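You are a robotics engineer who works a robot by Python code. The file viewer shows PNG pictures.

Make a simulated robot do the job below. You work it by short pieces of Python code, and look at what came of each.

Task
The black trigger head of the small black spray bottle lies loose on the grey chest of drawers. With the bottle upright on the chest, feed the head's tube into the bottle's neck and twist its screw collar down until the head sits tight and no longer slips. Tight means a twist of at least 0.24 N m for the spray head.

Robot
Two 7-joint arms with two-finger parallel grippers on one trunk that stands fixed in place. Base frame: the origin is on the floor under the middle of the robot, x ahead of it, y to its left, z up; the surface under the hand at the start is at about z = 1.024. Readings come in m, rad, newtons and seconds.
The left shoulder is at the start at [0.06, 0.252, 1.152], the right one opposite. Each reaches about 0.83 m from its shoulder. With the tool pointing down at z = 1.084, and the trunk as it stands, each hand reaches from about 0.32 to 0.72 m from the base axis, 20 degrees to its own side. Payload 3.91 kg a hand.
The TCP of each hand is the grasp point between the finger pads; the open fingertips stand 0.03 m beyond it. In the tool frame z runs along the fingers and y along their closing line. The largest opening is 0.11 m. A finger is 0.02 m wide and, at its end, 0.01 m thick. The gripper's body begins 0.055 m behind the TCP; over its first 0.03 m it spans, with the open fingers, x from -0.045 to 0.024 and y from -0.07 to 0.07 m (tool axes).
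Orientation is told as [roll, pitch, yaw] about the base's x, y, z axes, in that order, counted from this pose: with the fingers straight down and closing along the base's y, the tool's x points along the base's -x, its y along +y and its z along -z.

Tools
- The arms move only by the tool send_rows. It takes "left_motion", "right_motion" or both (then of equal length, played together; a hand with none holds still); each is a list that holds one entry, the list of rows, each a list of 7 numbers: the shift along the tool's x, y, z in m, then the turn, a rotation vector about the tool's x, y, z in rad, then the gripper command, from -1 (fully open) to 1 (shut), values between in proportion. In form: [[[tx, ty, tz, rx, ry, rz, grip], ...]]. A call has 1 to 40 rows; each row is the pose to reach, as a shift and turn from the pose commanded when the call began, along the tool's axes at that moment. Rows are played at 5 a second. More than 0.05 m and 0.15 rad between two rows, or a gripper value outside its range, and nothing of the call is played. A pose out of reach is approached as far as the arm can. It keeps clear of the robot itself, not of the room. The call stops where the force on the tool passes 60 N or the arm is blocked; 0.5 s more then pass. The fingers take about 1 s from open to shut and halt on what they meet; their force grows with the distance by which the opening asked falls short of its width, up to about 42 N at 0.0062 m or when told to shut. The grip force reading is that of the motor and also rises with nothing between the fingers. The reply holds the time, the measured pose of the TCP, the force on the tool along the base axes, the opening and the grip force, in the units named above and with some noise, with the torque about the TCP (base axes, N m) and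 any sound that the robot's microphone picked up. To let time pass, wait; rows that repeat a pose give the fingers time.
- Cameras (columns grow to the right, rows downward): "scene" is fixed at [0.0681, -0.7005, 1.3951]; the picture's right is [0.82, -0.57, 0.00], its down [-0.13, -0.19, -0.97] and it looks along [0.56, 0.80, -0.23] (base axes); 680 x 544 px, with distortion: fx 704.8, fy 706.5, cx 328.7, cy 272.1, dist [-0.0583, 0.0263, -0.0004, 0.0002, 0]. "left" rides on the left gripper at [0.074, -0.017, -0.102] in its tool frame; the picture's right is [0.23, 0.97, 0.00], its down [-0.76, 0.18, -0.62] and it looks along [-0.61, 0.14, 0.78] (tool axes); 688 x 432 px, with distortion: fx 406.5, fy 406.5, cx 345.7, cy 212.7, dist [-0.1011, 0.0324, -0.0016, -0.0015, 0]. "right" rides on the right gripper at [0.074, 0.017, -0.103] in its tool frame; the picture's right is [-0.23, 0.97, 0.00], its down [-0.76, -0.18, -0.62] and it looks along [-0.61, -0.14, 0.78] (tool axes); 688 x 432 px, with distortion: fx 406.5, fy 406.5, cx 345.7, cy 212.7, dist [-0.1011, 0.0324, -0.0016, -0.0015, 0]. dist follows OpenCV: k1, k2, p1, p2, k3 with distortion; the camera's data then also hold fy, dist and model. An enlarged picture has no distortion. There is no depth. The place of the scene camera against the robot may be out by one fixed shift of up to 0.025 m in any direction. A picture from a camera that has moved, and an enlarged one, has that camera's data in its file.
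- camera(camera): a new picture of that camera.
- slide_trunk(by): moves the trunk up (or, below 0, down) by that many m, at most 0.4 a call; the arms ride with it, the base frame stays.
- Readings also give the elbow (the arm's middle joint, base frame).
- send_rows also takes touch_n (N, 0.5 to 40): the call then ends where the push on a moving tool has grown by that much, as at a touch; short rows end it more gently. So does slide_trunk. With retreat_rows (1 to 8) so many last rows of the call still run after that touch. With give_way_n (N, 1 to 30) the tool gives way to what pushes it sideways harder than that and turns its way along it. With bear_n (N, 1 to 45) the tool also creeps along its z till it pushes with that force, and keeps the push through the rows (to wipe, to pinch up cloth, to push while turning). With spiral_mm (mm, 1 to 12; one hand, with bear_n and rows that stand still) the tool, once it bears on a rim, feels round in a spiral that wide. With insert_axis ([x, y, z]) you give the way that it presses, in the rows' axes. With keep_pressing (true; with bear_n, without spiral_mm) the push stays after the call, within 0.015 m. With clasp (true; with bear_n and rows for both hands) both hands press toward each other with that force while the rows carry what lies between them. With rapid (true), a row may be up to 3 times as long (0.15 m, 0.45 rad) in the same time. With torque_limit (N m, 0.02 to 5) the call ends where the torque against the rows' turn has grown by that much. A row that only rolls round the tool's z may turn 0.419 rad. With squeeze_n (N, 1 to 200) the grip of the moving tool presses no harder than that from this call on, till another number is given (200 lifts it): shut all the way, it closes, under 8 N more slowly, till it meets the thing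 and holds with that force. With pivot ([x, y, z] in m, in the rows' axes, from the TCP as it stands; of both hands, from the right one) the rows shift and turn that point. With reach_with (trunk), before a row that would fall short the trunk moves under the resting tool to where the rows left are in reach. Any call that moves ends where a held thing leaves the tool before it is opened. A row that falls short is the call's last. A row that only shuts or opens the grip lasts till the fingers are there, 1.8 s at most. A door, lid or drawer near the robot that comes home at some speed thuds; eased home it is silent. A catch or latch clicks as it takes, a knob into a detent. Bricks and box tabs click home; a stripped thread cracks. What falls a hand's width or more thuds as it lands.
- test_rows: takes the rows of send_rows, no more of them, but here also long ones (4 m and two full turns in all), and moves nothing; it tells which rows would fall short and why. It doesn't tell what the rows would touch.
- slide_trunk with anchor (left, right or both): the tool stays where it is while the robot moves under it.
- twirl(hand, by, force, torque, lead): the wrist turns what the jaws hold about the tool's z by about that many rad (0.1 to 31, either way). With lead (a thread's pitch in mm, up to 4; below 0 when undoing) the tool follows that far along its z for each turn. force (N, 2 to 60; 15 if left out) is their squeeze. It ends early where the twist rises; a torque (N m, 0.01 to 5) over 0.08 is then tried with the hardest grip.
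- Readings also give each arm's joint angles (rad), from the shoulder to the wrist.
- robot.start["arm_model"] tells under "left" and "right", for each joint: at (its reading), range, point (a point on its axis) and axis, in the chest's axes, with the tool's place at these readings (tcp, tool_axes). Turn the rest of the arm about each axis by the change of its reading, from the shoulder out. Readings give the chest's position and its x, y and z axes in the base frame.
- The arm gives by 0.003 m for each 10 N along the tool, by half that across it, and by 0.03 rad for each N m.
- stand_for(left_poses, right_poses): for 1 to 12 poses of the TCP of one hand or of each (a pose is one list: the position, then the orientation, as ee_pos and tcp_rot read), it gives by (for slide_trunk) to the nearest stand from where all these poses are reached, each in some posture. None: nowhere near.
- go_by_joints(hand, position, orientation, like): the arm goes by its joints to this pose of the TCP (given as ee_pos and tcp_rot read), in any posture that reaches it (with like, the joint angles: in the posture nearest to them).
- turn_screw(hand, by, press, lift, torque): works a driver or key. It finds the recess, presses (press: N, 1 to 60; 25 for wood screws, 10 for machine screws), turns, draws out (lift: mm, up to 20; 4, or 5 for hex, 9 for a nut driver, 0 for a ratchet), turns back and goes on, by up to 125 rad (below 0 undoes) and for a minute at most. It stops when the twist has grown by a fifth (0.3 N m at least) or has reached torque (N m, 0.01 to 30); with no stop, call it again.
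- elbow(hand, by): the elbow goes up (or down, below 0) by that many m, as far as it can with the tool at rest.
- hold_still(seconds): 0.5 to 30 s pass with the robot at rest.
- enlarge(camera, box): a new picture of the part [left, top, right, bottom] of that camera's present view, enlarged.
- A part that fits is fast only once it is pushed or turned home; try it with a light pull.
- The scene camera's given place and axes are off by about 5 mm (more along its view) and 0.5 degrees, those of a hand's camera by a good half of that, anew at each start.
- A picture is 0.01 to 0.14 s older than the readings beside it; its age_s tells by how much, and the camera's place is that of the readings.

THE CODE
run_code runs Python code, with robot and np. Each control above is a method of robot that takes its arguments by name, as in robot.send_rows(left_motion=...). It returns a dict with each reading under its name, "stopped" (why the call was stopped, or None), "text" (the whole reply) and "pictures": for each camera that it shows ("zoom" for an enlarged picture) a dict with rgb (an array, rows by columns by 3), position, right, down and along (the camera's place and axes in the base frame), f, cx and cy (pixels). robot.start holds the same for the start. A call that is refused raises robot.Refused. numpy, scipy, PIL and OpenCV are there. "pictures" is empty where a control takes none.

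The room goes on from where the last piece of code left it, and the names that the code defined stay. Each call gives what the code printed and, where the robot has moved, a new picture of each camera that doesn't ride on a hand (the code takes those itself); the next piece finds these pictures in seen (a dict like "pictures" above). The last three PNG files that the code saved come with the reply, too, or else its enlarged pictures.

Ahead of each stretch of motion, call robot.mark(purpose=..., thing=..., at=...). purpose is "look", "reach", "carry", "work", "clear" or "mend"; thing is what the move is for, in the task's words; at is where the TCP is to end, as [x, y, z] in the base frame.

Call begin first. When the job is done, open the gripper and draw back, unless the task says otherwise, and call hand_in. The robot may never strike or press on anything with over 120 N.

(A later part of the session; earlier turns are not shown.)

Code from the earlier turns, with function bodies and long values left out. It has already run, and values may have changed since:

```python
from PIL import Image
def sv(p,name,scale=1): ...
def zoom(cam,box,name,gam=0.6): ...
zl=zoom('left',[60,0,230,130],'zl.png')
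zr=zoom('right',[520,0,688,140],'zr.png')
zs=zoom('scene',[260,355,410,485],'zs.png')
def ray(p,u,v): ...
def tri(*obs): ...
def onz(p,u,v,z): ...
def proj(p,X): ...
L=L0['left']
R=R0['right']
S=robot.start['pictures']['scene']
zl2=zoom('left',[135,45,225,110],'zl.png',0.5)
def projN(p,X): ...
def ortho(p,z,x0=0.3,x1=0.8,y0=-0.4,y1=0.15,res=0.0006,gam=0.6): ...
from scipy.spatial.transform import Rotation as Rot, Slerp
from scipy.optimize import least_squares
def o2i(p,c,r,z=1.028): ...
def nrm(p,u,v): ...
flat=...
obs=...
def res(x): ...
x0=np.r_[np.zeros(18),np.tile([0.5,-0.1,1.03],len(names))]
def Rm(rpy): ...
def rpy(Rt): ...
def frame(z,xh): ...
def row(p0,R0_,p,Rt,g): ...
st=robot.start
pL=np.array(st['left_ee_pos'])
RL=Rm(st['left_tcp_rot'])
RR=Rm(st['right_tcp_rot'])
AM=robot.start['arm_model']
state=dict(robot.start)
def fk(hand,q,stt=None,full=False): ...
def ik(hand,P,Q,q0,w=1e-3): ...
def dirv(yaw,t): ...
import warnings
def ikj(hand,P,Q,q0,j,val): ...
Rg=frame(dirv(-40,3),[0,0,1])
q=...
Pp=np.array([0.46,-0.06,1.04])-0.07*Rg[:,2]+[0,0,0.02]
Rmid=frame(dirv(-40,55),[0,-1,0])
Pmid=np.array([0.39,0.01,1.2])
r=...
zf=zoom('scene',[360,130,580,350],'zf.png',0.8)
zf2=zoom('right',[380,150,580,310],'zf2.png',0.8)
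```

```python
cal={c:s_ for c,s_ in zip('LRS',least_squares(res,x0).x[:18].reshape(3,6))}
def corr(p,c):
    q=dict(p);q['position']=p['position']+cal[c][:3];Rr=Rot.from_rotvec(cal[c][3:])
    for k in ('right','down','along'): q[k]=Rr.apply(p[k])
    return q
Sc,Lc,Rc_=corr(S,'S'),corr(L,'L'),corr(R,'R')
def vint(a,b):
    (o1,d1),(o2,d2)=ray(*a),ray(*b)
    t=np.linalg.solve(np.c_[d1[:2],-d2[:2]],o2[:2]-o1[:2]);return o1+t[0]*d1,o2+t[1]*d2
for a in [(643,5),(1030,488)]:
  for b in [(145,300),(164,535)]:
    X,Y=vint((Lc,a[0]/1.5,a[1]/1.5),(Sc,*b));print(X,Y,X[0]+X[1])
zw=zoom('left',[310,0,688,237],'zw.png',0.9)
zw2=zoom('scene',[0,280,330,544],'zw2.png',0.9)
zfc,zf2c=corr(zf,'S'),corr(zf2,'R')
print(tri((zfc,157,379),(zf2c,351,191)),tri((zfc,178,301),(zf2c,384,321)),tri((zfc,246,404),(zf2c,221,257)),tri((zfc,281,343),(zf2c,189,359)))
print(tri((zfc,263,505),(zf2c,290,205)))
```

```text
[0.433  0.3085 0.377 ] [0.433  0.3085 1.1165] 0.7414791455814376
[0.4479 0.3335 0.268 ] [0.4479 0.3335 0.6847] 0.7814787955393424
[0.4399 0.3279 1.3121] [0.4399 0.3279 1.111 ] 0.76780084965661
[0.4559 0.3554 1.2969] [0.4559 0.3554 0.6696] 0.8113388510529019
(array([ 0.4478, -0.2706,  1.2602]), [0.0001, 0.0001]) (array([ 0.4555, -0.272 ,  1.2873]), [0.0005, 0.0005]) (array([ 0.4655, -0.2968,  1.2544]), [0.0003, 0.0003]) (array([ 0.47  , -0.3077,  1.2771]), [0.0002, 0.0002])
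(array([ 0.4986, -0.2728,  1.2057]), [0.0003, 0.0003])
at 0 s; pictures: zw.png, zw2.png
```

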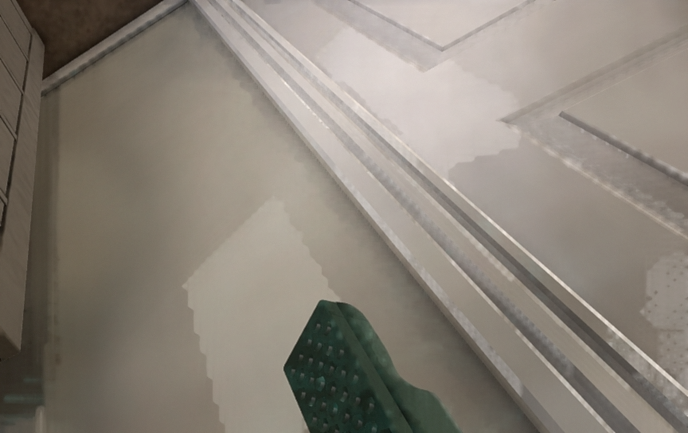

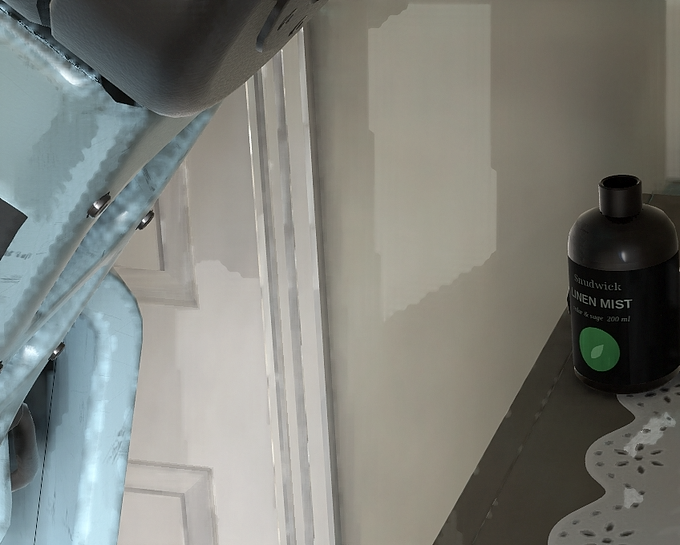

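```python
Pg=np.array([0.465,-0.065,1.04]);Rg=frame(dirv(-40,3),[0,0,1]);q=np.array([2.,0.3827,-1.9177,2.2382,-0.28,-1.19,-1.3])
for v in np.arange(2.0,2.97,0.12):
    q,e=ikj('left',Pg,Rg,q,0,v);E=fk('left',q,full=True)[2][3];print(q,round(e,4),E,round(E[0]+E[1],3))
print()
Pp=np.array([0.42,-0.028,1.075]);Rp=frame(dirv(-40,12),[0,0,1]);q=np.array([2.,0.3827,-1.9177,2.2382,-0.28,-1.19,-1.3])
for v in np.arange(2.0,2.97,0.12):
    q,e=ikj('left',Pp,Rp,q,0,v);E=fk('left',q,full=True)[2][3];print(q,round(e,4),E,round(E[0]+E[1],3))
```

```text
[ 2.      0.3697 -1.9129  2.2138 -0.2775 -1.178  -1.3023] 0.0 [0.3801 0.3467 1.1377] 0.727
[ 2.12    0.3221 -2.0257  2.2138 -0.2723 -1.2137 -1.1668] 0.0 [0.3835 0.3326 1.1735] 0.716
[ 2.24    0.2575 -2.1376  2.2138 -0.2611 -1.2509 -1.0225] 0.0 [0.3832 0.3131 1.2101] 0.696
[ 2.36    0.1733 -2.2483  2.2138 -0.2427 -1.2895 -0.8659] 0.0 [0.3782 0.2872 1.2471] 0.665
[ 2.48    0.0661 -2.357   2.2137 -0.2156 -1.3286 -0.6931] 0.0 [0.367  0.2537 1.2831] 0.621
[ 2.6    -0.0678 -2.4629  2.2137 -0.1778 -1.3663 -0.4996] 0.0 [0.348  0.2115 1.3157] 0.56
[ 2.72   -0.2316 -2.5642  2.2137 -0.1276 -1.3994 -0.282 ] 0.0 [0.3195 0.1605 1.3408] 0.48
[ 2.84   -0.4258 -2.658   2.2137 -0.0651 -1.4227 -0.0394] 0.0 [0.2806 0.1026 1.3528] 0.383
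[ 2.96   -0.644  -2.739   2.2137  0.006  -1.4304  0.2214] 0.0 [0.2335 0.0435 1.3461] 0.277

[ 2.      0.4983 -1.7103  2.4534  0.0739 -1.252  -1.5511] 0.0 [0.3662 0.3857 1.1437] 0.752
[ 2.12    0.4776 -1.8165  2.4534  0.0655 -1.244  -1.43  ] 0.0 [0.3677 0.3799 1.1776] 0.748
[ 2.24    0.4445 -1.9219  2.4533  0.0558 -1.2368 -1.3036] 0.0 [0.3666 0.3705 1.2122] 0.737
[ 2.36    0.3977 -2.0261  2.4533  0.0446 -1.2304 -1.1693] 0.0 [0.3625 0.3569 1.2474] 0.719
[ 2.48    0.3355 -2.1284  2.4533  0.0316 -1.2252 -1.0244] 0.0 [0.3549 0.3383 1.283 ] 0.693
[ 2.6     0.2556 -2.228   2.4533  0.0166 -1.2216 -0.8659] 0.0 [0.3429 0.314  1.3183] 0.657
[ 2.72    0.1554 -2.324   2.4533 -0.0005 -1.2203 -0.6908] 0.0 [0.3255 0.2827 1.3521] 0.608
[ 2.84    0.0325 -2.4146  2.4533 -0.0193 -1.2221 -0.4965] 0.0 [0.3018 0.2437 1.382 ] 0.545
[ 2.96   -0.1144 -2.4975  2.4532 -0.0393 -1.2281 -0.2818] 0.0 [0.2711 0.1969 1.4046] 0.468
at 0 s; pictures: none, as the robot has not moved
```

```python
Pp=np.array([0.42,-0.028,1.085]);Rp=frame(dirv(-40,15),[0,0,1])
qp,e=ikj('left',Pp,Rp,np.array([2.78,0.09,-2.37,2.45,0,-1.22,-0.6]),1,0.08);print(qp,e)
qs=np.array(st['left_joint angles'])
for s_ in np.linspace(0,1,11):
    P,Q,pts=fk('left',qs+(qp-qs)*s_,full=True);u=(Pp-pL)/np.linalg.norm(Pp-pL)
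    print(round(s_,1),'tcp',P,'z',Q[:,2],'wrist',pts[5],'elb',pts[3],round(pts[3][0]+pts[3][1],3),'off',round(np.linalg.norm(np.cross(P-pL,u)),3))
```

```text
[ 2.8816  0.08   -2.3749  2.4521  0.0512 -1.1133 -0.5433] 5.290053135668767e-11
0.0 tcp [0.3575 0.0762 1.3583] z [ 0.0009 -0.0005 -1.0001] wrist [0.3574 0.0763 1.5484] elb [0.2717 0.3317 1.3977] 0.603 off 0.001
0.1 tcp [0.3531 0.015  1.3178] z [-0.0263 -0.1655 -0.9859] wrist [0.3581 0.0464 1.5052] elb [0.2746 0.3235 1.3978] 0.598 off 0.046
0.2 tcp [ 0.3442 -0.0384  1.2797] z [-0.0708 -0.3271 -0.9424] wrist [0.3576 0.0238 1.4588] elb [0.2772 0.3154 1.3976] 0.593 off 0.087
0.3 tcp [ 0.3348 -0.0825  1.2451] z [-0.1094 -0.4798 -0.8706] wrist [0.3556 0.0087 1.4105] elb [0.2797 0.3076 1.3973] 0.587 off 0.121
0.4 tcp [ 0.3291 -0.1163  1.2143] z [-0.1185 -0.6187 -0.7768] wrist [0.3517 0.0013 1.3619] elb [0.282  0.2999 1.3968] 0.582 off 0.146
0.5 tcp [ 0.3304 -0.1385  1.1866] z [-0.0799 -0.7364 -0.6719] wrist [0.3456 0.0014 1.3142] elb [0.2841 0.2925 1.3962] 0.577 off 0.159
0.6 tcp [ 0.3401 -0.1478  1.1609] z [ 0.0152 -0.8225 -0.5687] wrist [0.3373 0.0085 1.269 ] elb [0.286  0.2853 1.3956] 0.571 off 0.157
0.7 tcp [ 0.3576 -0.1421  1.1367] z [ 0.1638 -0.8634 -0.4772] wrist [0.3265 0.022  1.2273] elb [0.2877 0.2783 1.3948] 0.566 off 0.138
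0.8 tcp [ 0.3799 -0.12    1.1143] z [ 0.351  -0.8465 -0.4004] wrist [0.3132 0.0408 1.1904] elb [0.2891 0.2716 1.394 ] 0.561 off 0.105
0.9 tcp [ 0.4025 -0.0813  1.096 ] z [ 0.5526 -0.7644 -0.3323] wrist [0.2975 0.0639 1.1592] elb [0.2904 0.265  1.3933] 0.555 off 0.057
1.0 tcp [ 0.42  -0.028  1.085] z [ 0.74   -0.6209 -0.2588] wrist [0.2794 0.09   1.1342] elb [0.2915 0.2586 1.3925] 0.55 off 0.0
at 0 s; pictures: none, as the robot has not moved
```

```python
B=np.array([0.4446,-0.1173])
def gpts(P,Q,op=0.11):
    l=[[x,s*(op/2+t),z] for x in (-.01,.01) for s in (-1,1) for t,z in ((0,.03),(.01,.03),(.02,-.01),(.02,-.05))]
    l+=[[x,y,z] for x in (-.045,.024) for y in (-.07,0,.07) for z in (-.055,-.085)]+[[.1,y,z] for y in (-.04,.04) for z in (-.085,-.125)]
    return P+np.array(l)@Q.T
for Pm,t in (([0.42,-0.02,1.22],25),([0.43,-0.02,1.20],25),([0.43,-0.02,1.18],20)):
    Pm=np.array(Pm);Rmid=frame(dirv(-40,t),[0,0,1])
    qm,e=ikj('left',Pm,Rmid,qp,0,2.82);print(qm,e)
    for s_ in np.linspace(0,1,11):
        P,Q,pts=fk('left',qs+(qm-qs)*s_,full=True);u=(Pm-pL)/np.linalg.norm(Pm-pL);g=gpts(P,Q)
        print(round(s_,1),'tcp',P,'elb',round(pts[3][0]+pts[3][1],3),'off',round(np.linalg.norm(np.cross(P-pL,u)),3),'minz',g[:,2].min().round(3),'miny',g[:,1].min().round(3))
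```

```text
[ 2.82    0.5172 -1.7957  2.3009  1.0117 -0.8584 -1.574 ] 1.0923370932612345e-12
0.0 tcp [0.3575 0.0762 1.3583] elb 0.603 off 0.001 minz 1.328 miny 0.001
0.1 tcp [0.3324 0.0251 1.342 ] elb 0.61 off 0.05 minz 1.296 miny -0.046
0.2 tcp [ 0.3039 -0.0205  1.3383] elb 0.617 off 0.101 minz 1.28 miny -0.093
0.3 tcp [ 0.2807 -0.0587  1.3455] elb 0.624 off 0.146 minz 1.281 miny -0.128
0.4 tcp [ 0.2702 -0.0889  1.3587] elb 0.63 off 0.177 minz 1.294 miny -0.153
0.5 tcp [ 0.2765 -0.1102  1.3704] elb 0.636 off 0.194 minz 1.309 miny -0.165
0.6 tcp [ 0.2993 -0.1215  1.3725] elb 0.643 off 0.192 minz 1.305 miny -0.164
0.7 tcp [ 0.3338 -0.1203  1.3586] elb 0.649 off 0.172 minz 1.296 miny -0.154
0.8 tcp [ 0.3716 -0.1042  1.3261] elb 0.655 off 0.133 minz 1.276 miny -0.153
0.9 tcp [ 0.4032 -0.0709  1.2774] elb 0.661 off 0.075 minz 1.244 miny -0.133
1.0 tcp [ 0.42 -0.02  1.22] elb 0.666 off 0.0 minz 1.198 miny -0.09
[ 2.82    0.4973 -1.875   2.3058  0.9127 -0.8211 -1.4994] 2.0343048453370362e-13
0.0 tcp [0.3575 0.0762 1.3583] elb 0.603 off 0.001 minz 1.328 miny 0.001
0.1 tcp [0.3355 0.026  1.3392] elb 0.61 off 0.049 minz 1.294 miny -0.045
0.2 tcp [ 0.3102 -0.0191  1.3314] elb 0.616 off 0.097 minz 1.275 miny -0.091
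0.3 tcp [ 0.2896 -0.0575  1.3335] elb 0.623 off 0.14 minz 1.27 miny -0.128
0.4 tcp [ 0.2805 -0.0884  1.3414] elb 0.629 off 0.17 minz 1.278 miny -0.153
0.5 tcp [ 0.2871 -0.1106  1.3485] elb 0.635 off 0.186 minz 1.29 miny -0.167
0.6 tcp [ 0.3092 -0.1225  1.3474] elb 0.641 off 0.185 minz 1.285 miny -0.167
0.7 tcp [ 0.3426 -0.1216  1.3324] elb 0.647 off 0.166 minz 1.274 miny -0.154
0.8 tcp [ 0.3798 -0.1053  1.3007] elb 0.653 off 0.129 minz 1.254 miny -0.154
0.9 tcp [ 0.4117 -0.0715  1.2544] elb 0.659 off 0.073 minz 1.223 miny -0.133
1.0 tcp [ 0.43 -0.02  1.2 ] elb 0.664 off 0.0 minz 1.178 miny -0.09
[ 2.82    0.4671 -1.9743  2.3721  0.6244 -0.8513 -1.2566] 3.47714663798518e-08
0.0 tcp [0.3575 0.0762 1.3583] elb 0.603 off 0.001 minz 1.328 miny 0.001
0.1 tcp [0.3413 0.0263 1.3342] elb 0.609 off 0.044 minz 1.291 miny -0.045
0.2 tcp [ 0.3215 -0.0189  1.3188] elb 0.615 off 0.089 minz 1.264 miny -0.091
0.3 tcp [ 0.3046 -0.0576  1.3116] elb 0.621 off 0.128 minz 1.25 miny -0.128
0.4 tcp [ 0.2963 -0.0889  1.3098] elb 0.627 off 0.157 minz 1.247 miny -0.155
0.5 tcp [ 0.3005 -0.1113  1.3087] elb 0.632 off 0.172 minz 1.25 miny -0.17
0.6 tcp [ 0.3179 -0.1231  1.3029] elb 0.638 off 0.172 minz 1.249 miny -0.17
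0.7 tcp [ 0.3459 -0.1219  1.2877] elb 0.644 off 0.154 minz 1.235 miny -0.153
0.8 tcp [ 0.3788 -0.1052  1.2609] elb 0.649 off 0.119 minz 1.216 miny -0.153
0.9 tcp [ 0.4093 -0.0712  1.2234] elb 0.655 off 0.067 minz 1.19 miny -0.133
1.0 tcp [ 0.43 -0.02  1.18] elb 0.66 off 0.0 minz 1.157 miny -0.09
at 0 s; pictures: none, as the robot has not moved
```

```python
def bdist(g):
    r=np.maximum(np.linalg.norm(g[:,:2]-B,axis=1)-0.028,0);h=np.maximum(g[:,2]-1.137,0);return np.hypot(r,h).min()
for Pm in ([0.44,-0.03,1.16],[0.44,-0.04,1.17],[0.45,-0.05,1.18],[0.43,-0.04,1.17],[0.44,-0.045,1.19]):
  for t in (15,25,35):
    Pm=np.array(Pm);Rmid=frame(dirv(-40,t),[0,0,1])
    qm,e=ikj('left',Pm,Rmid,qp,1,0.15);o=[]
    for s_ in np.linspace(0,1,31):
        P,Q,pts=fk('left',qs+(qm-qs)*s_,full=True);u=(Pm-pL)/np.linalg.norm(Pm-pL);g=gpts(P,Q)
        o.append([pts[3][0]+pts[3][1],np.linalg.norm(np.cross(P-pL,u)),-bdist(g),-g[:,1].min()])
    print(Pm,t,qm,np.max(o,0),round(o[-1][0],3))
```

```text
[ 0.44 -0.03  1.16] 15 [ 3.1164  0.15   -2.36    2.3737  0.1389 -0.8154 -0.5085] [ 0.6035  0.1506 -0.0077  0.1792] 0.51
[ 0.44 -0.03  1.16] 25 [ 3.194   0.15   -2.3553  2.3084  0.3429 -0.5454 -0.6303] [ 0.6035  0.1553 -0.0088  0.1728] 0.487
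[ 0.44 -0.03  1.16] 35 [ 3.2271  0.15   -2.3393  2.219   0.8199 -0.3311 -1.0614] [ 0.6035  0.1794 -0.0128  0.1833] 0.476
[ 0.44 -0.04  1.17] 15 [ 3.1211  0.15   -2.3211  2.3464  0.1985 -0.7897 -0.5506] [ 0.6035  0.1522 -0.0156  0.1844] 0.507
[ 0.44 -0.04  1.17] 25 [ 3.1941  0.15   -2.3177  2.278   0.4311 -0.5277 -0.7039] [ 0.6035  0.1597 -0.0115  0.1801] 0.485
[ 0.44 -0.04  1.17] 35 [ 3.2217  0.15   -2.3015  2.1858  0.9634 -0.3375 -1.1934] [ 0.6035  0.1879 -0.0099  0.1936] 0.476
[ 0.45 -0.05  1.18] 15 [ 3.1092  0.15   -2.2975  2.2895  0.2402 -0.7467 -0.5968] [ 0.6035  0.153  -0.0256  0.1883] 0.51
[ 0.45 -0.05  1.18] 25 [ 3.1733  0.15   -2.2921  2.2182  0.5133 -0.4991 -0.7957] [ 0.6035  0.1639 -0.0213  0.1866] 0.491
[ 0.45 -0.05  1.18] 35 [ 3.1924  0.15   -2.2718  2.1232  1.1127 -0.3439 -1.3563] [ 0.6035  0.196  -0.0176  0.2032] 0.484
[ 0.43 -0.04  1.17] 15 [ 3.1334  0.15   -2.3045  2.374   0.2204 -0.81   -0.5541] [ 0.6035  0.1534 -0.017   0.1864] 0.503
[ 0.43 -0.04  1.17] 25 [ 3.2112  0.15   -2.304   2.3054  0.4459 -0.5439 -0.6977] [ 0.6035  0.1605 -0.0152  0.1813] 0.48
[ 0.43 -0.04  1.17] 35 [ 3.2418  0.15   -2.2908  2.2132  0.9545 -0.3476 -1.1627] [ 0.6035  0.1877 -0.0162  0.1933] 0.47
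[ 0.44  -0.045  1.19 ] 15 [ 3.1777  0.15   -2.3095  2.3183  0.2432 -0.7222 -0.552 ] [ 0.6035  0.1515 -0.0354  0.1841] 0.49
[ 0.44  -0.045  1.19 ] 25 [ 3.2411  0.15   -2.3072  2.2437  0.51   -0.4655 -0.7508] [ 0.6035  0.1619 -0.0313  0.1815] 0.471
[ 0.44  -0.045  1.19 ] 35 [ 3.2583  0.15   -2.2898  2.1465  1.1601 -0.3057 -1.3669] [ 0.6035  0.198  -0.0278  0.2005] 0.465
at 0 s; pictures: none, as the robot has not moved
```

```python
zwc=corr(zw,'L')
for uv in [(43,82),(165,1)]: X=onz(zwc,*uv,0);print(X,X[0]+X[1])
def chk(qa,qb,op=0.11,n=31):
    o=[];pa=fk('left',qa)[0];pb=fk('left',qb)[0];u=(pb-pa)/np.linalg.norm(pb-pa)
    for s_ in np.linspace(0,1,n):
        P,Q,pts=fk('left',qa+(qb-qa)*s_,full=True);g=gpts(P,Q,op)
        o.append([pts[3][0]+pts[3][1],np.linalg.norm(np.cross(P-pa,u)),-bdist(g),-g[:,1].min()])
    return np.max(o,0)
for Pm in ([0.43,-0.03,1.17],[0.43,-0.04,1.18],[0.44,-0.05,1.19],[0.42,-0.04,1.19],[0.41,-0.03,1.17]):
  for yw in (-40,-30):
   for t in (15,25):
    Pm=np.array(Pm);Rmid=frame(dirv(yw,t),[0,0,1])
    qm,e=ikj('left',Pm,Rmid,qp,0,2.93)
    print(Pm,yw,t,qm,chk(qs,qm),chk(qm,qp))
```

```text
[0.659 0.114 0.   ] 0.7729476730551862
[0.4663 0.3061 0.    ] 0.7724315802317681
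[ 0.43 -0.03  1.17] -40 15 [ 2.93    0.3363 -2.1434  2.3943  0.3504 -0.8807 -0.9068] [ 0.6074  0.1614 -0.0203  0.1813] [ 0.6074  0.0039 -0.0073  0.1006]
[ 0.43 -0.03  1.17] -40 25 [ 2.93    0.3764 -2.0615  2.3256  0.7148 -0.741  -1.2114] [ 0.6155  0.1785 -0.0199  0.182 ] [ 0.6155  0.0116 -0.0024  0.1   ]
[ 0.43 -0.03  1.17] -30 15 [ 2.93    0.2475 -2.075   2.387   0.5444 -1.0817 -0.9096] [ 0.6035  0.1959 -0.0157  0.2051] [ 0.5801  0.0052 -0.      0.1025]
[ 0.43 -0.03  1.17] -30 25 [ 2.93    0.2967 -2.0036  2.3191  0.8321 -0.9462 -1.1478] [ 0.6035  0.206  -0.0125  0.202 ] [ 0.592   0.0121 -0.      0.102 ]
[ 0.43 -0.04  1.18] -40 15 [ 2.93    0.3252 -2.1027  2.3654  0.4084 -0.8714 -0.945 ] [ 0.6035  0.1643 -0.0265  0.187 ] [ 0.6031  0.005  -0.003   0.1101]
[ 0.43 -0.04  1.18] -40 25 [ 2.93    0.3598 -2.026   2.2937  0.774  -0.7427 -1.2517] [ 0.61    0.1826 -0.0236  0.1875] [ 0.61   0.013 -0.     0.11 ]
[ 0.43 -0.04  1.18] -30 15 [ 2.93    0.2382 -2.0365  2.3552  0.5926 -1.0746 -0.9466] [ 0.6035  0.1976 -0.0256  0.2097] [ 0.5761  0.0065 -0.      0.1121]
[ 0.43 -0.04  1.18] -30 25 [ 2.93    0.2816 -1.9698  2.2845  0.8805 -0.9485 -1.1842] [ 0.6035  0.209  -0.0213  0.2068] [ 0.5867  0.0138 -0.      0.112 ]
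[ 0.44 -0.05  1.19] -40 15 [ 2.93    0.3093 -2.0872  2.3079  0.4452 -0.8339 -0.9759] [ 0.6035  0.1651 -0.0356  0.1908] [ 0.5982  0.0067 -0.      0.1201]
[ 0.44 -0.05  1.19] -40 25 [ 2.93    0.3378 -2.0156  2.2335  0.8219 -0.7158 -1.2972] [ 0.6038  0.1847 -0.0313  0.1921] [ 0.6038  0.0155 -0.      0.12  ]
[ 0.44 -0.05  1.19] -30 15 [ 2.93    0.2266 -2.0243  2.2972  0.6225 -1.0385 -0.9829] [ 0.6035  0.1972 -0.0356  0.2128] [ 0.5722  0.0078 -0.      0.1221]
[ 0.44 -0.05  1.19] -30 25 [ 2.93    0.2634 -1.9617  2.2238  0.9172 -0.9226 -1.2284] [ 0.6035  0.2097 -0.0313  0.2104] [ 0.5812  0.016  -0.      0.122 ]
[ 0.42 -0.04  1.19] -40 15 [ 2.93    0.3499 -2.0493  2.3823  0.4744 -0.8867 -1.0013] [ 0.6081  0.1681 -0.0389  0.1873] [ 0.6081  0.0057 -0.0065  0.1101]
[ 0.42 -0.04  1.19] -40 25 [ 2.93    0.38   -1.9748  2.3073  0.8376 -0.771  -1.3009] [ 0.6137  0.1872 -0.0366  0.1873] [ 0.6137  0.0135 -0.0002  0.11  ]
[ 0.42 -0.04  1.19] -30 15 [ 2.93    0.26   -1.9836  2.3698  0.6441 -1.0958 -0.9903] [ 0.6035  0.2006 -0.036   0.2094] [ 0.5808  0.0077 -0.0005  0.1121]
[ 0.42 -0.04  1.19] -30 25 [ 2.93    0.2995 -1.919   2.2961  0.93   -0.9788 -1.2211] [ 0.6035  0.2127 -0.0325  0.2061] [ 0.5902  0.015  -0.      0.112 ]
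[ 0.41 -0.03  1.17] -40 15 [ 2.93    0.3396 -2.0978  2.4484  0.3919 -0.9398 -0.9202] [ 0.6069  0.1657 -0.0331  0.1852] [ 0.6069  0.0034 -0.0151  0.1008]
[ 0.41 -0.03  1.17] -40 25 [ 2.93    0.3826 -2.0149  2.3791  0.7398 -0.8    -1.2033] [ 0.6156  0.1828 -0.0344  0.1844] [ 0.6156  0.0099 -0.01    0.1   ]
[ 0.41 -0.03  1.17] -30 15 [ 2.93    0.2448 -2.0261  2.4362  0.5813 -1.1422 -0.9088] [ 0.6035  0.2004 -0.0248  0.2087] [ 0.5777  0.0057 -0.009   0.1034]
[ 0.41 -0.03  1.17] -30 25 [ 2.93    0.2975 -1.9549  2.3682  0.8572 -1.0046 -1.1324] [ 0.6035  0.2106 -0.0254  0.2046] [ 0.5907  0.0117 -0.0026  0.102 ]
at 0 s; pictures: none, as the robot has not moved
```

```python
def upd(r):
    state.update({k:v for k,v in r.items() if k not in('pictures',)});return r
def pose(h): return np.array(state[h+'_ee_pos']),Rm(state[h+'_tcp_rot'])
Pm=np.array([0.42,-0.04,1.205]);Rmid=frame(dirv(-40,15),[0,0,1])
qm,e=ikj('left',Pm,Rmid,qp,0,2.92);print(qm,chk(qs,qm))
robot.mark(purpose='reach',thing='black trigger head',at=Pm.tolist())
r=upd(robot.go_by_joints(hand='left',position=Pm.tolist(),orientation=rpy(Rmid).tolist(),like=qm.tolist()));print(r['text'])
L1=robot.camera(camera='left')['pictures']['left'];sv(L1,'l.png',1.5)
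```

```text
[ 2.92    0.3843 -1.9958  2.3654  0.5489 -0.8738 -1.0873] [ 0.6179  0.1715 -0.053   0.1851]
clock: 5.0
left_ee_pos: [0.4184, -0.0408, 1.204]
left_tcp_rot: [0.005, 1.308, 2.447]
left_ft_force: [0.0, -0.1, -1.1]
left_ft_torque: [0.0, 0.01, 0.02]
left_opening: 0.1099
left_finger_force: 0.1
left_joint angles: [2.845, 0.412, -1.934, 2.37, 0.571, -0.922, -1.164]
left_elbow: [0.2819, 0.3592, 1.3807]
right_ee_pos: [0.3761, -0.3261, 1.3207]
right_tcp_rot: [0.001, -0.002, 0.001]
right_ft_force: [0.5, 0.2, -0.8]
right_ft_torque: [0.01, 0.02, -0.01]
right_opening: 0.1101
right_finger_force: 0.0
right_joint angles: [0.239, 2.353, 0.789, 1.628, -0.726, 1.887, -2.536]
right_elbow: [0.1286, -0.4729, 1.3941]
trunk travel left (down, up): [-0.414, 0.1]
chest position: [0.0421, -0.0002, 1.1616]
chest axes: [[0.9047, 0.0, -0.426], [0.0, 1.0, 0.0], [0.426, 0.0, 0.9047]]
at 5 s; pictures: scene, l.png
```

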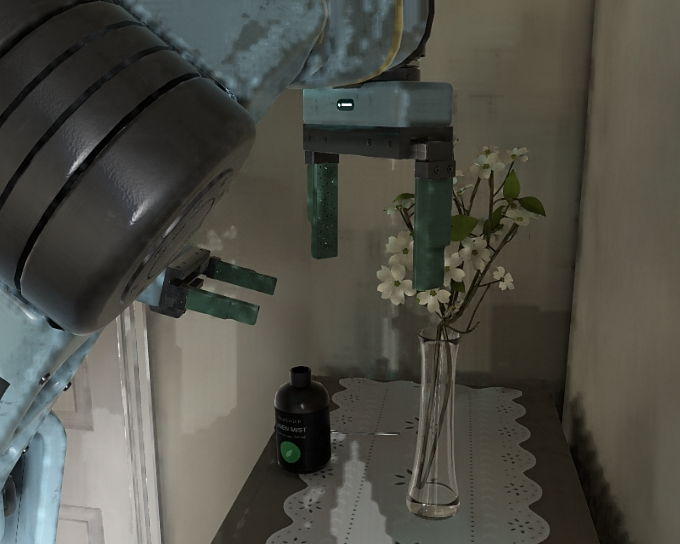

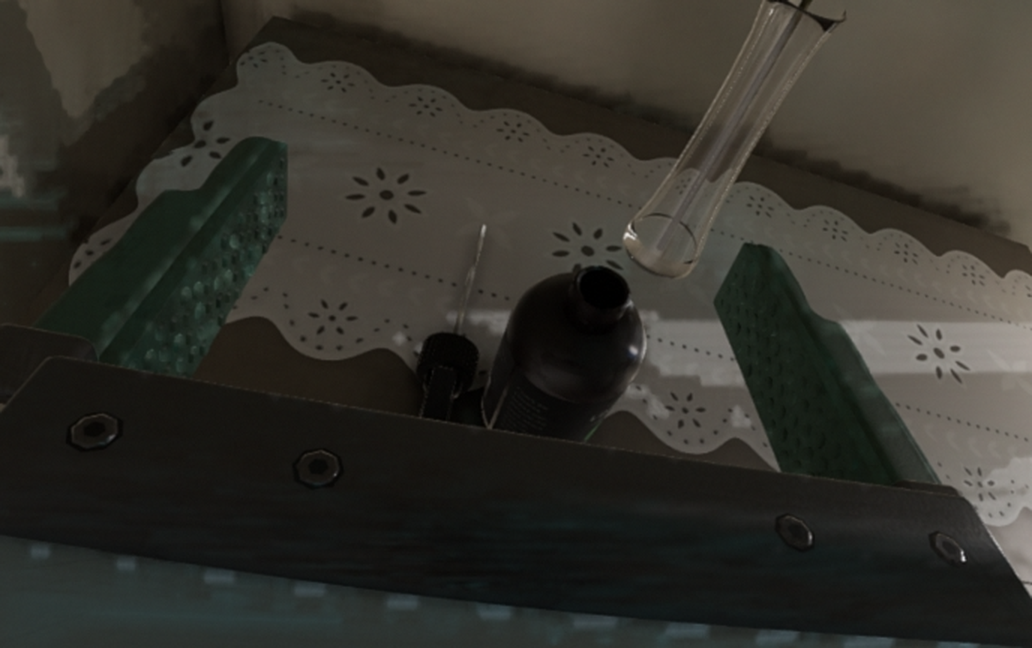

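```python
a1=zoom('left',[250,195,390,295],'a1.png',0.45)
a2=zoom('left',[230,135,450,295],'a2.png',0.5)
print(a1['f'],a2['f'])
Image.fromarray(ortho(L1,1.040,0.42,0.62,-0.2,0.02,0.00025,0.45)).save('o.png')
```

```text
1745.5 1088.2
at 5 s; pictures: a1.png, a2.png, o.png
```

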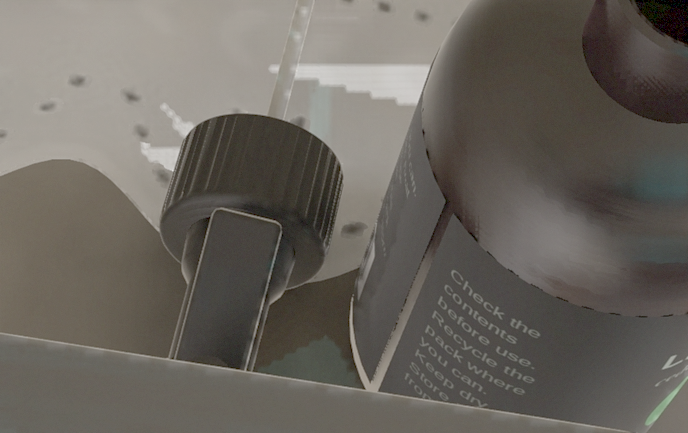

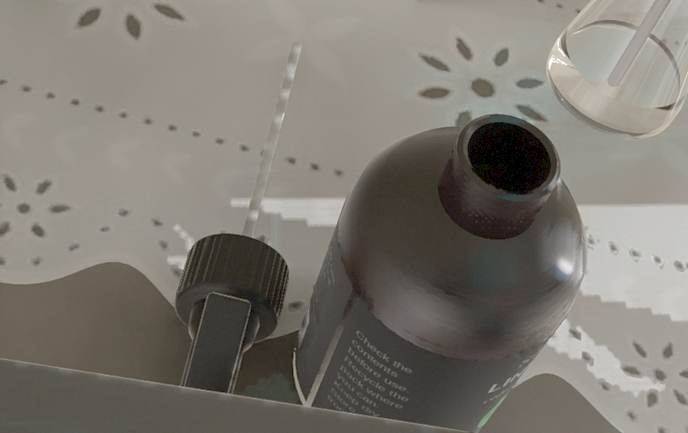

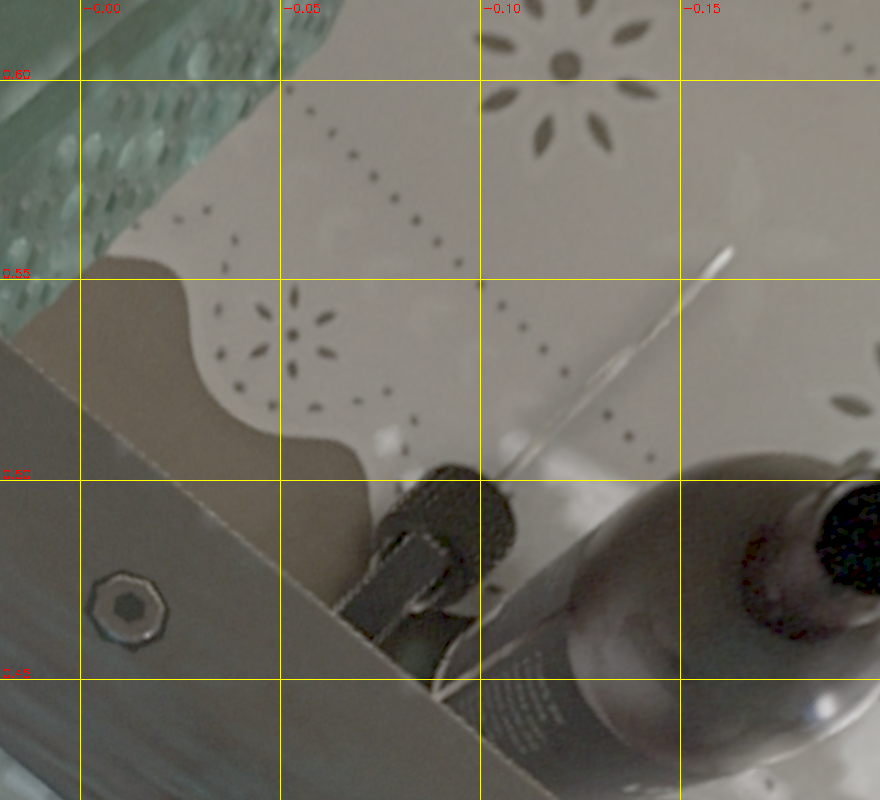

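```python
TL1=pose('left')[1]
views={'L0':('L',L,RL),'R0':('R',R,RR),'S':('S',S,np.eye(3)),'L1':('L',L1,TL1)}
ob=[(n,{'L':'L0','R':'R0','S':'S'}[c],d) for n,c,d in obs]
ob+=[('A','L1',nrm(a2,483,87)),('f2','L1',nrm(a2,23,208)),('neck','L1',nrm(a2,508,156)),('f4','L1',nrm(L1,686/1.5,410/1.5)),('b1','L1',nrm(L1,599/1.5,155/1.5)),
('A2','L1',nrm(L1,938/1.5,353/1.5)),('A2','R0',nrm(R,555/1.5,86/1.5)),('tip','L1',nrm(a2,297,44)),('tip','S',nrm(zs,612,327)),('trig','L1',nrm(a1,281,224)),('trig','L0',nrm(zl2,272,274))]
flatn=list(flat)+['A2']
def BA():
    global cal2,PT,vo
    names=sorted({o[0] for o in ob});vn=list(views);k=18+6*len(vn)
    def rs(x):
        r=[];cam={c:x[6*i:6*i+6] for i,c in enumerate('LRS')};vv={v:x[18+6*i:24+6*i] for i,v in enumerate(vn)};P={n:x[k+3*i:k+3+3*i] for i,n in enumerate(names)}
        for n,v,d in ob:
            c,p,T=views[v];o=p['position']+T@cam[c][:3]+vv[v][:3];dd=Rot.from_rotvec(T@cam[c][3:]+vv[v][3:]).apply(d);w=P[n]-o
            r+=list((w/np.linalg.norm(w)-dd)/0.0012)
        for c in 'LR': r+=list(cam[c][:3]/0.002)+list(cam[c][3:]/0.004)
        for v in vn: r+=list(vv[v][:3]/0.0005)+list(vv[v][3:]/0.001)
        r+=list(cam['S'][:3]/0.012)+list(cam['S'][3:]/0.006)
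        z_=np.array([P[n][2] for n in flatn]);r+=list((z_-z_.mean())/0.0003)+[(z_.mean()-1.025)/0.003]
        return np.array(r)
    s=least_squares(rs,np.r_[np.zeros(k),np.tile([0.5,-0.1,1.03],len(names))],loss='soft_l1')
    cal2={c:s.x[6*i:6*i+6] for i,c in enumerate('LRS')};PT={n:s.x[k+3*i:k+3+3*i] for i,n in enumerate(names)}
    print(s.cost,cal2)
    for n in names: print(n,PT[n])
BA()
def cor(p,c,T=None):
    if T is None: T=np.eye(3) if c=='S' else pose({'L':'left','R':'right'}[c])[1]
    q=dict(p);q['position']=p['position']+T@cal2[c][:3];Rr=Rot.from_rotvec(T@cal2[c][3:])
    for k in ('right','down','along'): q[k]=Rr.apply(p[k])
    return q
a1c=cor(a1,'L');a2c=cor(a2,'L');zl2c=cor(zl2,'L',RL)
for uv in [(161,225),(327,258),(178,160),(343,195)]: print(onz(a1c,*uv,1.04))
print('neck outer',np.linalg.norm(onz(a2c,457,146,PT['neck'][2])-onz(a2c,559,166,PT['neck'][2])),'inner',np.linalg.norm(onz(a2c,468,148,PT['neck'][2])-onz(a2c,550,166,PT['neck'][2])))
```

```text
301.5201760303886 {'L': array([-0.0021,  0.001 ,  0.0034,  0.0006,  0.0036, -0.0003]), 'R': array([ 0.0017,  0.    , -0.0002, -0.0002,  0.003 ,  0.0028]), 'S': array([-0.0038, -0.0112,  0.0128, -0.0005,  0.0004, -0.0017])}
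A [ 0.5189 -0.2214  1.0305]
A2 [ 0.4221 -0.3163  1.031 ]
b1 [ 0.5893 -0.2931  1.0305]
b2 [ 0.541  -0.341   1.0307]
f1 [ 0.5902 -0.0108  1.0307]
f2 [ 0.5429 -0.0579  1.0307]
f4 [ 0.4032 -0.1965  1.0305]
neck [ 0.4425 -0.1167  1.1374]
noz [ 0.4521 -0.0568  1.0688]
tip [ 0.551  -0.1572  1.0489]
trig [ 0.4602 -0.0736  1.0874]
[ 0.4902 -0.0768  1.04  ]
[ 0.471  -0.0983  1.04  ]
[ 0.5001 -0.0861  1.04  ]
[ 0.4802 -0.1079  1.04  ]
neck outer 0.021872623250776893 inner 0.01757255397179488
at 5 s; pictures: none, as the robot has not moved
```

```python
print(tri((a1,281,224),(zl2,272,274)),tri((a1,216,209),(zl2,272,274)))
print(tri((a2,297,44),(corr(zs,'S'),612,327)))
print(tri((a2,508,156),(zl,185,262)),tri((a2,508,156),(zr,503,224)),tri((a2,508,156),(corr(zs,'S'),196,61)))
print(onz(a2,483,87,1.027),onz(a2,23,208,1.027),onz(L1,686/1.5,410/1.5,1.027),onz(L1,599/1.5,155/1.5,1.027),onz(L1,938/1.5,353/1.5,1.027),onz(Rc_,555/1.5,86/1.5,1.027))
zs3=zoom('scene',[320,395,420,475],'zs.png',0.8)
zr3=zoom('right',[530,70,630,140],'zr.png',0.8)
zl3=zoom('left',[285,140,345,230],'zl.png',0.6)
```

```text
(array([ 0.4709, -0.0836,  1.0632]), [0.0015, 0.0015]) (array([ 0.5566, -0.1479,  0.8866]), [0.0004, 0.0004])
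(array([ 0.5533, -0.1583,  1.0458]), [0.0008, 0.0008])
(array([ 0.4472, -0.125 ,  1.1274]), [0.001, 0.001]) (array([ 0.443 , -0.1163,  1.1376]), [0.0014, 0.0014]) (array([ 0.4443, -0.1195,  1.1342]), [0.0012, 0.0012])
[ 0.5198 -0.2224  1.027 ] [ 0.5444 -0.0569  1.027 ] [ 0.4012 -0.1977  1.027 ] [ 0.5912 -0.2952  1.027 ] [ 0.3297 -0.4076  1.027 ] [ 0.4259 -0.3165  1.027 ]
at 5 s; pictures: zs.png, zr.png, zl.png
```

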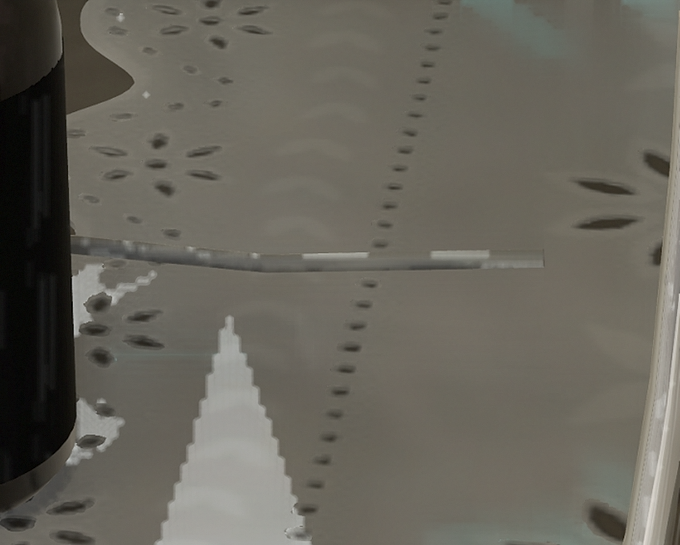

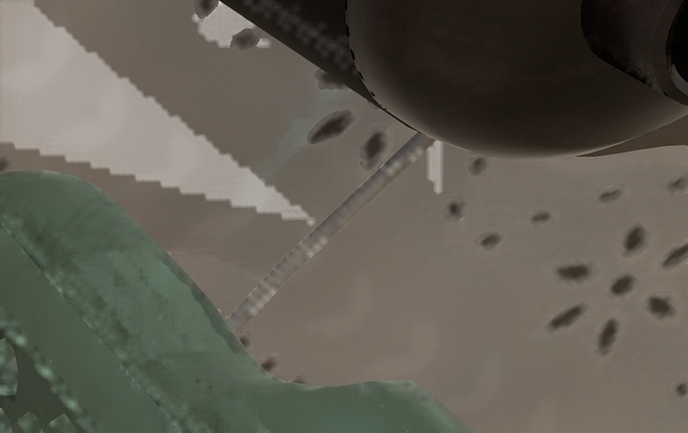

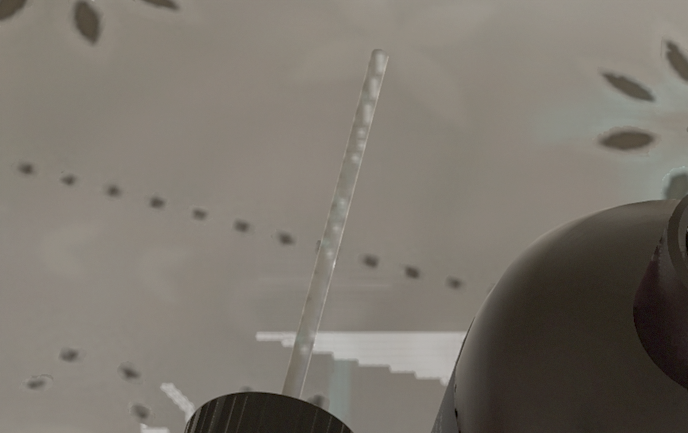

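```python
ob=[o for o in ob if o[0] not in('A2','trig')];flatn=list(flat)
ob+=[('f2','R0',nrm(zr3,623,285)),('f2','S',nrm(zs3,156,165)),('tip','S',nrm(zs3,543,259)),('tip','L1',nrm(zl3,381,52))]
BA()
zs3c=cor(zs3,'S');zl3c=cor(zl3,'L');a1c=cor(a1,'L');a2c=cor(a2,'L');zl2c=cor(zl2,'L',RL);zr3c=cor(zr3,'R')
def plane_hit(p,uv,q,uv1,uv2):
    o,d1=ray(q,*uv1);_,d2=ray(q,*uv2);n=np.cross(d1,d2);o2,d=ray(p,*uv);return o2+d*((o-o2)@n)/(d@n)
for uv in [(72,244),(262,264),(543,259)]: print('S',plane_hit(zs3c,uv,zl3c,(381,52),(292,394)))
for uv in [(425,138),(310,245),(233,324)]: print('R',plane_hit(zr3c,uv,zl3c,(381,52),(292,394)))
for uv in [(161,225),(327,258),(178,160),(343,195)]: print(onz(a1c,*uv,1.04))
print('neck outer',np.linalg.norm(onz(a2c,457,146,PT['neck'][2])-onz(a2c,559,166,PT['neck'][2])))
for uv in [(352,310),(358,355),(372,388)]: X=onz(a1c,*uv,1.03);print(X,np.linalg.norm(X[:2]-PT['neck'][:2]))
zsc=cor(zs,'S');dd=np.linalg.norm(PT['neck']-zsc['position']);print(dd,(PT['neck']-zsc['position'])@zsc['along'],231/zsc['f']*((PT['neck']-[0,0,.045]-zsc['position'])@zsc['along']))
```

```text
14.066559518450308 {'L': array([-0.0004,  0.0005,  0.0018, -0.0002,  0.0025, -0.0026]), 'R': array([ 0.0012, -0.0005,  0.0006,  0.0011,  0.0023,  0.001 ]), 'S': array([-0.0049, -0.014 ,  0.0134, -0.0008, -0.0004, -0.0008])}
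A [ 0.5193 -0.2225  1.0299]
b1 [ 0.59   -0.2942  1.0299]
b2 [ 0.5421 -0.3417  1.03  ]
f1 [ 0.5907 -0.011   1.0299]
f2 [ 0.5434 -0.058   1.03  ]
f4 [ 0.4025 -0.1979  1.0299]
neck [ 0.4426 -0.1178  1.1372]
noz [ 0.4523 -0.0575  1.0676]
tip [ 0.5513 -0.1579  1.0487]
S [ 0.4944 -0.1014  1.0448]
S [ 0.5176 -0.1245  1.0439]
S [ 0.5512 -0.1579  1.0489]
R [ 0.4981 -0.1051  1.0466]
R [ 0.514  -0.1209  1.0458]
R [ 0.5258 -0.1327  1.0468]
[ 0.49   -0.0767  1.04  ]
[ 0.4706 -0.0984  1.04  ]
[ 0.4999 -0.0861  1.04  ]
[ 0.4799 -0.1081  1.04  ]
neck outer 0.022209447766970456
[ 0.4636 -0.1011  1.03  ] 0.026762451240590547
[ 0.4557 -0.0971  1.03  ] 0.024519025109137872
[ 0.4493 -0.0956  1.03  ] 0.023127857391211353
0.757372505332148 0.7496888207801197 0.05981742110051957
at 5 s; pictures: none, as the robot has not moved
```

```python
B=PT['neck'][:2].copy();dh=dirv(-45.4,0);nh=np.array([dh[1],-dh[0],0]) # toward bottle
B2=B+0.015*nh[:2];print(B,B2)
print([(z,robot.stand_for(left_poses=[list(B2)+[z,0,0,2.4]])['text'][4:]) for z in (1.15,1.16,1.17,1.18,1.19,1.2)])
def jac(hand,q):
    P,Q=fk(hand,q);J=np.zeros((6,7))
    for i in range(7):
        dq=np.array(q,float);dq[i]+=1e-5;p,r=fk(hand,dq);J[:,i]=np.r_[p-P,Rot.from_matrix(r@Q.T).as_rotvec()]/1e-5
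    return J
def interp(ws,dp=0.035,dr=0.12):
    out=[]
    for (p0,R0_),(p1,R1_) in zip(ws[:-1],ws[1:]):
        p0,p1=np.array(p0),np.array(p1);rv=Rot.from_matrix(R1_@R0_.T).as_rotvec()
        n=int(max(1,np.ceil(np.linalg.norm(p1-p0)/dp),np.ceil(np.linalg.norm(rv)/dr)))
        out+=[(p0+(p1-p0)*k/n,Rot.from_rotvec(rv*k/n).as_matrix()@R0_) for k in range(1,n+1)]
    return out
def sim(hand,path,q=None,show=3):
    q=np.array(state[hand+'_joint angles'] if q is None else q,float);lo,hi=np.array(AM[hand]['range']).T
    for k,(P,Q) in enumerate(path):
        for it in range(12):
            p,r=fk(hand,q);e=np.r_[P-p,Rot.from_matrix(Q@r.T).as_rotvec()];J=jac(hand,q)
            dq=J.T@np.linalg.solve(J@J.T+1e-5*np.eye(6),e)
            blk=((q>=hi)&(dq>0))|((q<=lo)&(dq<0))
            if blk.any(): J[:,blk]=0;dq=J.T@np.linalg.solve(J@J.T+1e-5*np.eye(6),e)
            q=np.clip(q+0.6*dq,lo,hi)
        pts=fk(hand,q,full=True)[2]
        if k%show==0 or k==len(path)-1: print(k,P,q.round(2),'elb',pts[3].round(3),round(pts[3][0]+pts[3][1],3),'wr',pts[5].round(3),'e',round(np.linalg.norm(e),4))
    return q
pR,RR=pose('right')
for yw in (56,60):
    Rb=frame(dirv(yw,12),[0,0,1]);u=dirv(yw,0);Pb=np.r_[B,1.076]-0.016*u
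    print(yw,[robot.stand_for(right_poses=[list(P)+list(rpy(Rb))])['text'] for P in (Pb,Pb+0.015*nh,Pb-0.04*u+[0,0,.02])])
ws=[(pR,RR),([0.36,-0.24,1.22],Rot.from_rotvec(0.55*Rot.from_matrix(Rb@RR.T).as_rotvec()).as_matrix()@RR),(Pb-0.045*u+[0,0,.03],frame(dirv(60,17),[0,0,1])),(Pb,Rb),(Pb+0.015*nh,Rb)]
sim('right',interp(ws),show=2)
print(robot.test_rows(right_motion=[[row(pR,RR,P,Q,-1) for P,Q in ws[1:]]])['text'])
```

```text
[ 0.4426 -0.1178] [ 0.4319 -0.1283]
[(1.15, '0.0'), (1.16, '0.0'), (1.17, 'None'), (1.18, 'None'), (1.19, 'None'), (1.2, 'None')]
56 ['by: 0.0', 'by: 0.0', 'by: 0.0']
60 ['by: 0.0', 'by: 0.0', 'by: 0.0']
0 [ 0.3746 -0.3183  1.3115] [ 0.23  2.34  0.77  1.64 -0.66  1.85 -2.44] elb [ 0.132 -0.476  1.39 ] -0.345 wr [ 0.381 -0.332  1.501] e 0.0
2 [ 0.3717 -0.3026  1.2932] [ 0.23  2.3   0.73  1.69 -0.54  1.77 -2.25] elb [ 0.132 -0.486  1.38 ] -0.354 wr [ 0.389 -0.344  1.478] e 0.0
4 [ 0.3688 -0.287   1.2749] [ 0.23  2.25  0.69  1.75 -0.44  1.66 -2.08] elb [ 0.129 -0.499  1.367] -0.37 wr [ 0.391 -0.357  1.45 ] e 0.0
6 [ 0.3659 -0.2713  1.2566] [ 0.25  2.18  0.63  1.84 -0.37  1.52 -1.91] elb [ 0.124 -0.515  1.35 ] -0.391 wr [ 0.387 -0.369  1.418] e 0.0
8 [ 0.3629 -0.2557  1.2383] [ 0.27  2.1   0.58  1.94 -0.32  1.36 -1.76] elb [ 0.115 -0.531  1.329] -0.416 wr [ 0.377 -0.377  1.383] e 0.0
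10 [ 0.36 -0.24  1.22] [ 0.31  2.01  0.5   2.06 -0.31  1.18 -1.6 ] elb [ 0.106 -0.547  1.303] -0.442 wr [ 0.363 -0.382  1.346] e 0.0
12 [ 0.3716 -0.2246  1.1947] [ 0.31  1.96  0.43  2.15 -0.31  0.96 -1.48] elb [ 0.105 -0.556  1.285] -0.451 wr [ 0.358 -0.38   1.303] e 0.0
14 [ 0.3832 -0.2092  1.1693] [ 0.3   1.92  0.35  2.25 -0.32  0.73 -1.37] elb [ 0.106 -0.562  1.271] -0.456 wr [ 0.349 -0.372  1.261] e 0.0
16 [ 0.3947 -0.1937  1.144 ] [ 0.24  1.91  0.3   2.34 -0.3   0.46 -1.29] elb [ 0.112 -0.564  1.262] -0.452 wr [ 0.339 -0.359  1.22 ] e 0.0
18 [ 0.4063 -0.1783  1.1187] [ 0.09  1.9   0.33  2.42 -0.25  0.18 -1.26] elb [ 0.128 -0.564  1.254] -0.436 wr [ 0.327 -0.34   1.18 ] e 0.0
20 [ 0.4234 -0.1511  1.091 ] [-0.41  1.9   0.72  2.44 -0.25 -0.05 -1.29] elb [ 0.17  -0.561  1.219] -0.391 wr [ 0.331 -0.31   1.139] e 0.0
22 [ 0.4239 -0.1421  1.076 ] [-0.7   1.88  0.94  2.44 -0.33 -0.1  -1.3 ] elb [ 0.18  -0.562  1.189] -0.382 wr [ 0.331 -0.303  1.116] e 0.0
every row is in reach
at 5 s; pictures: scene
```

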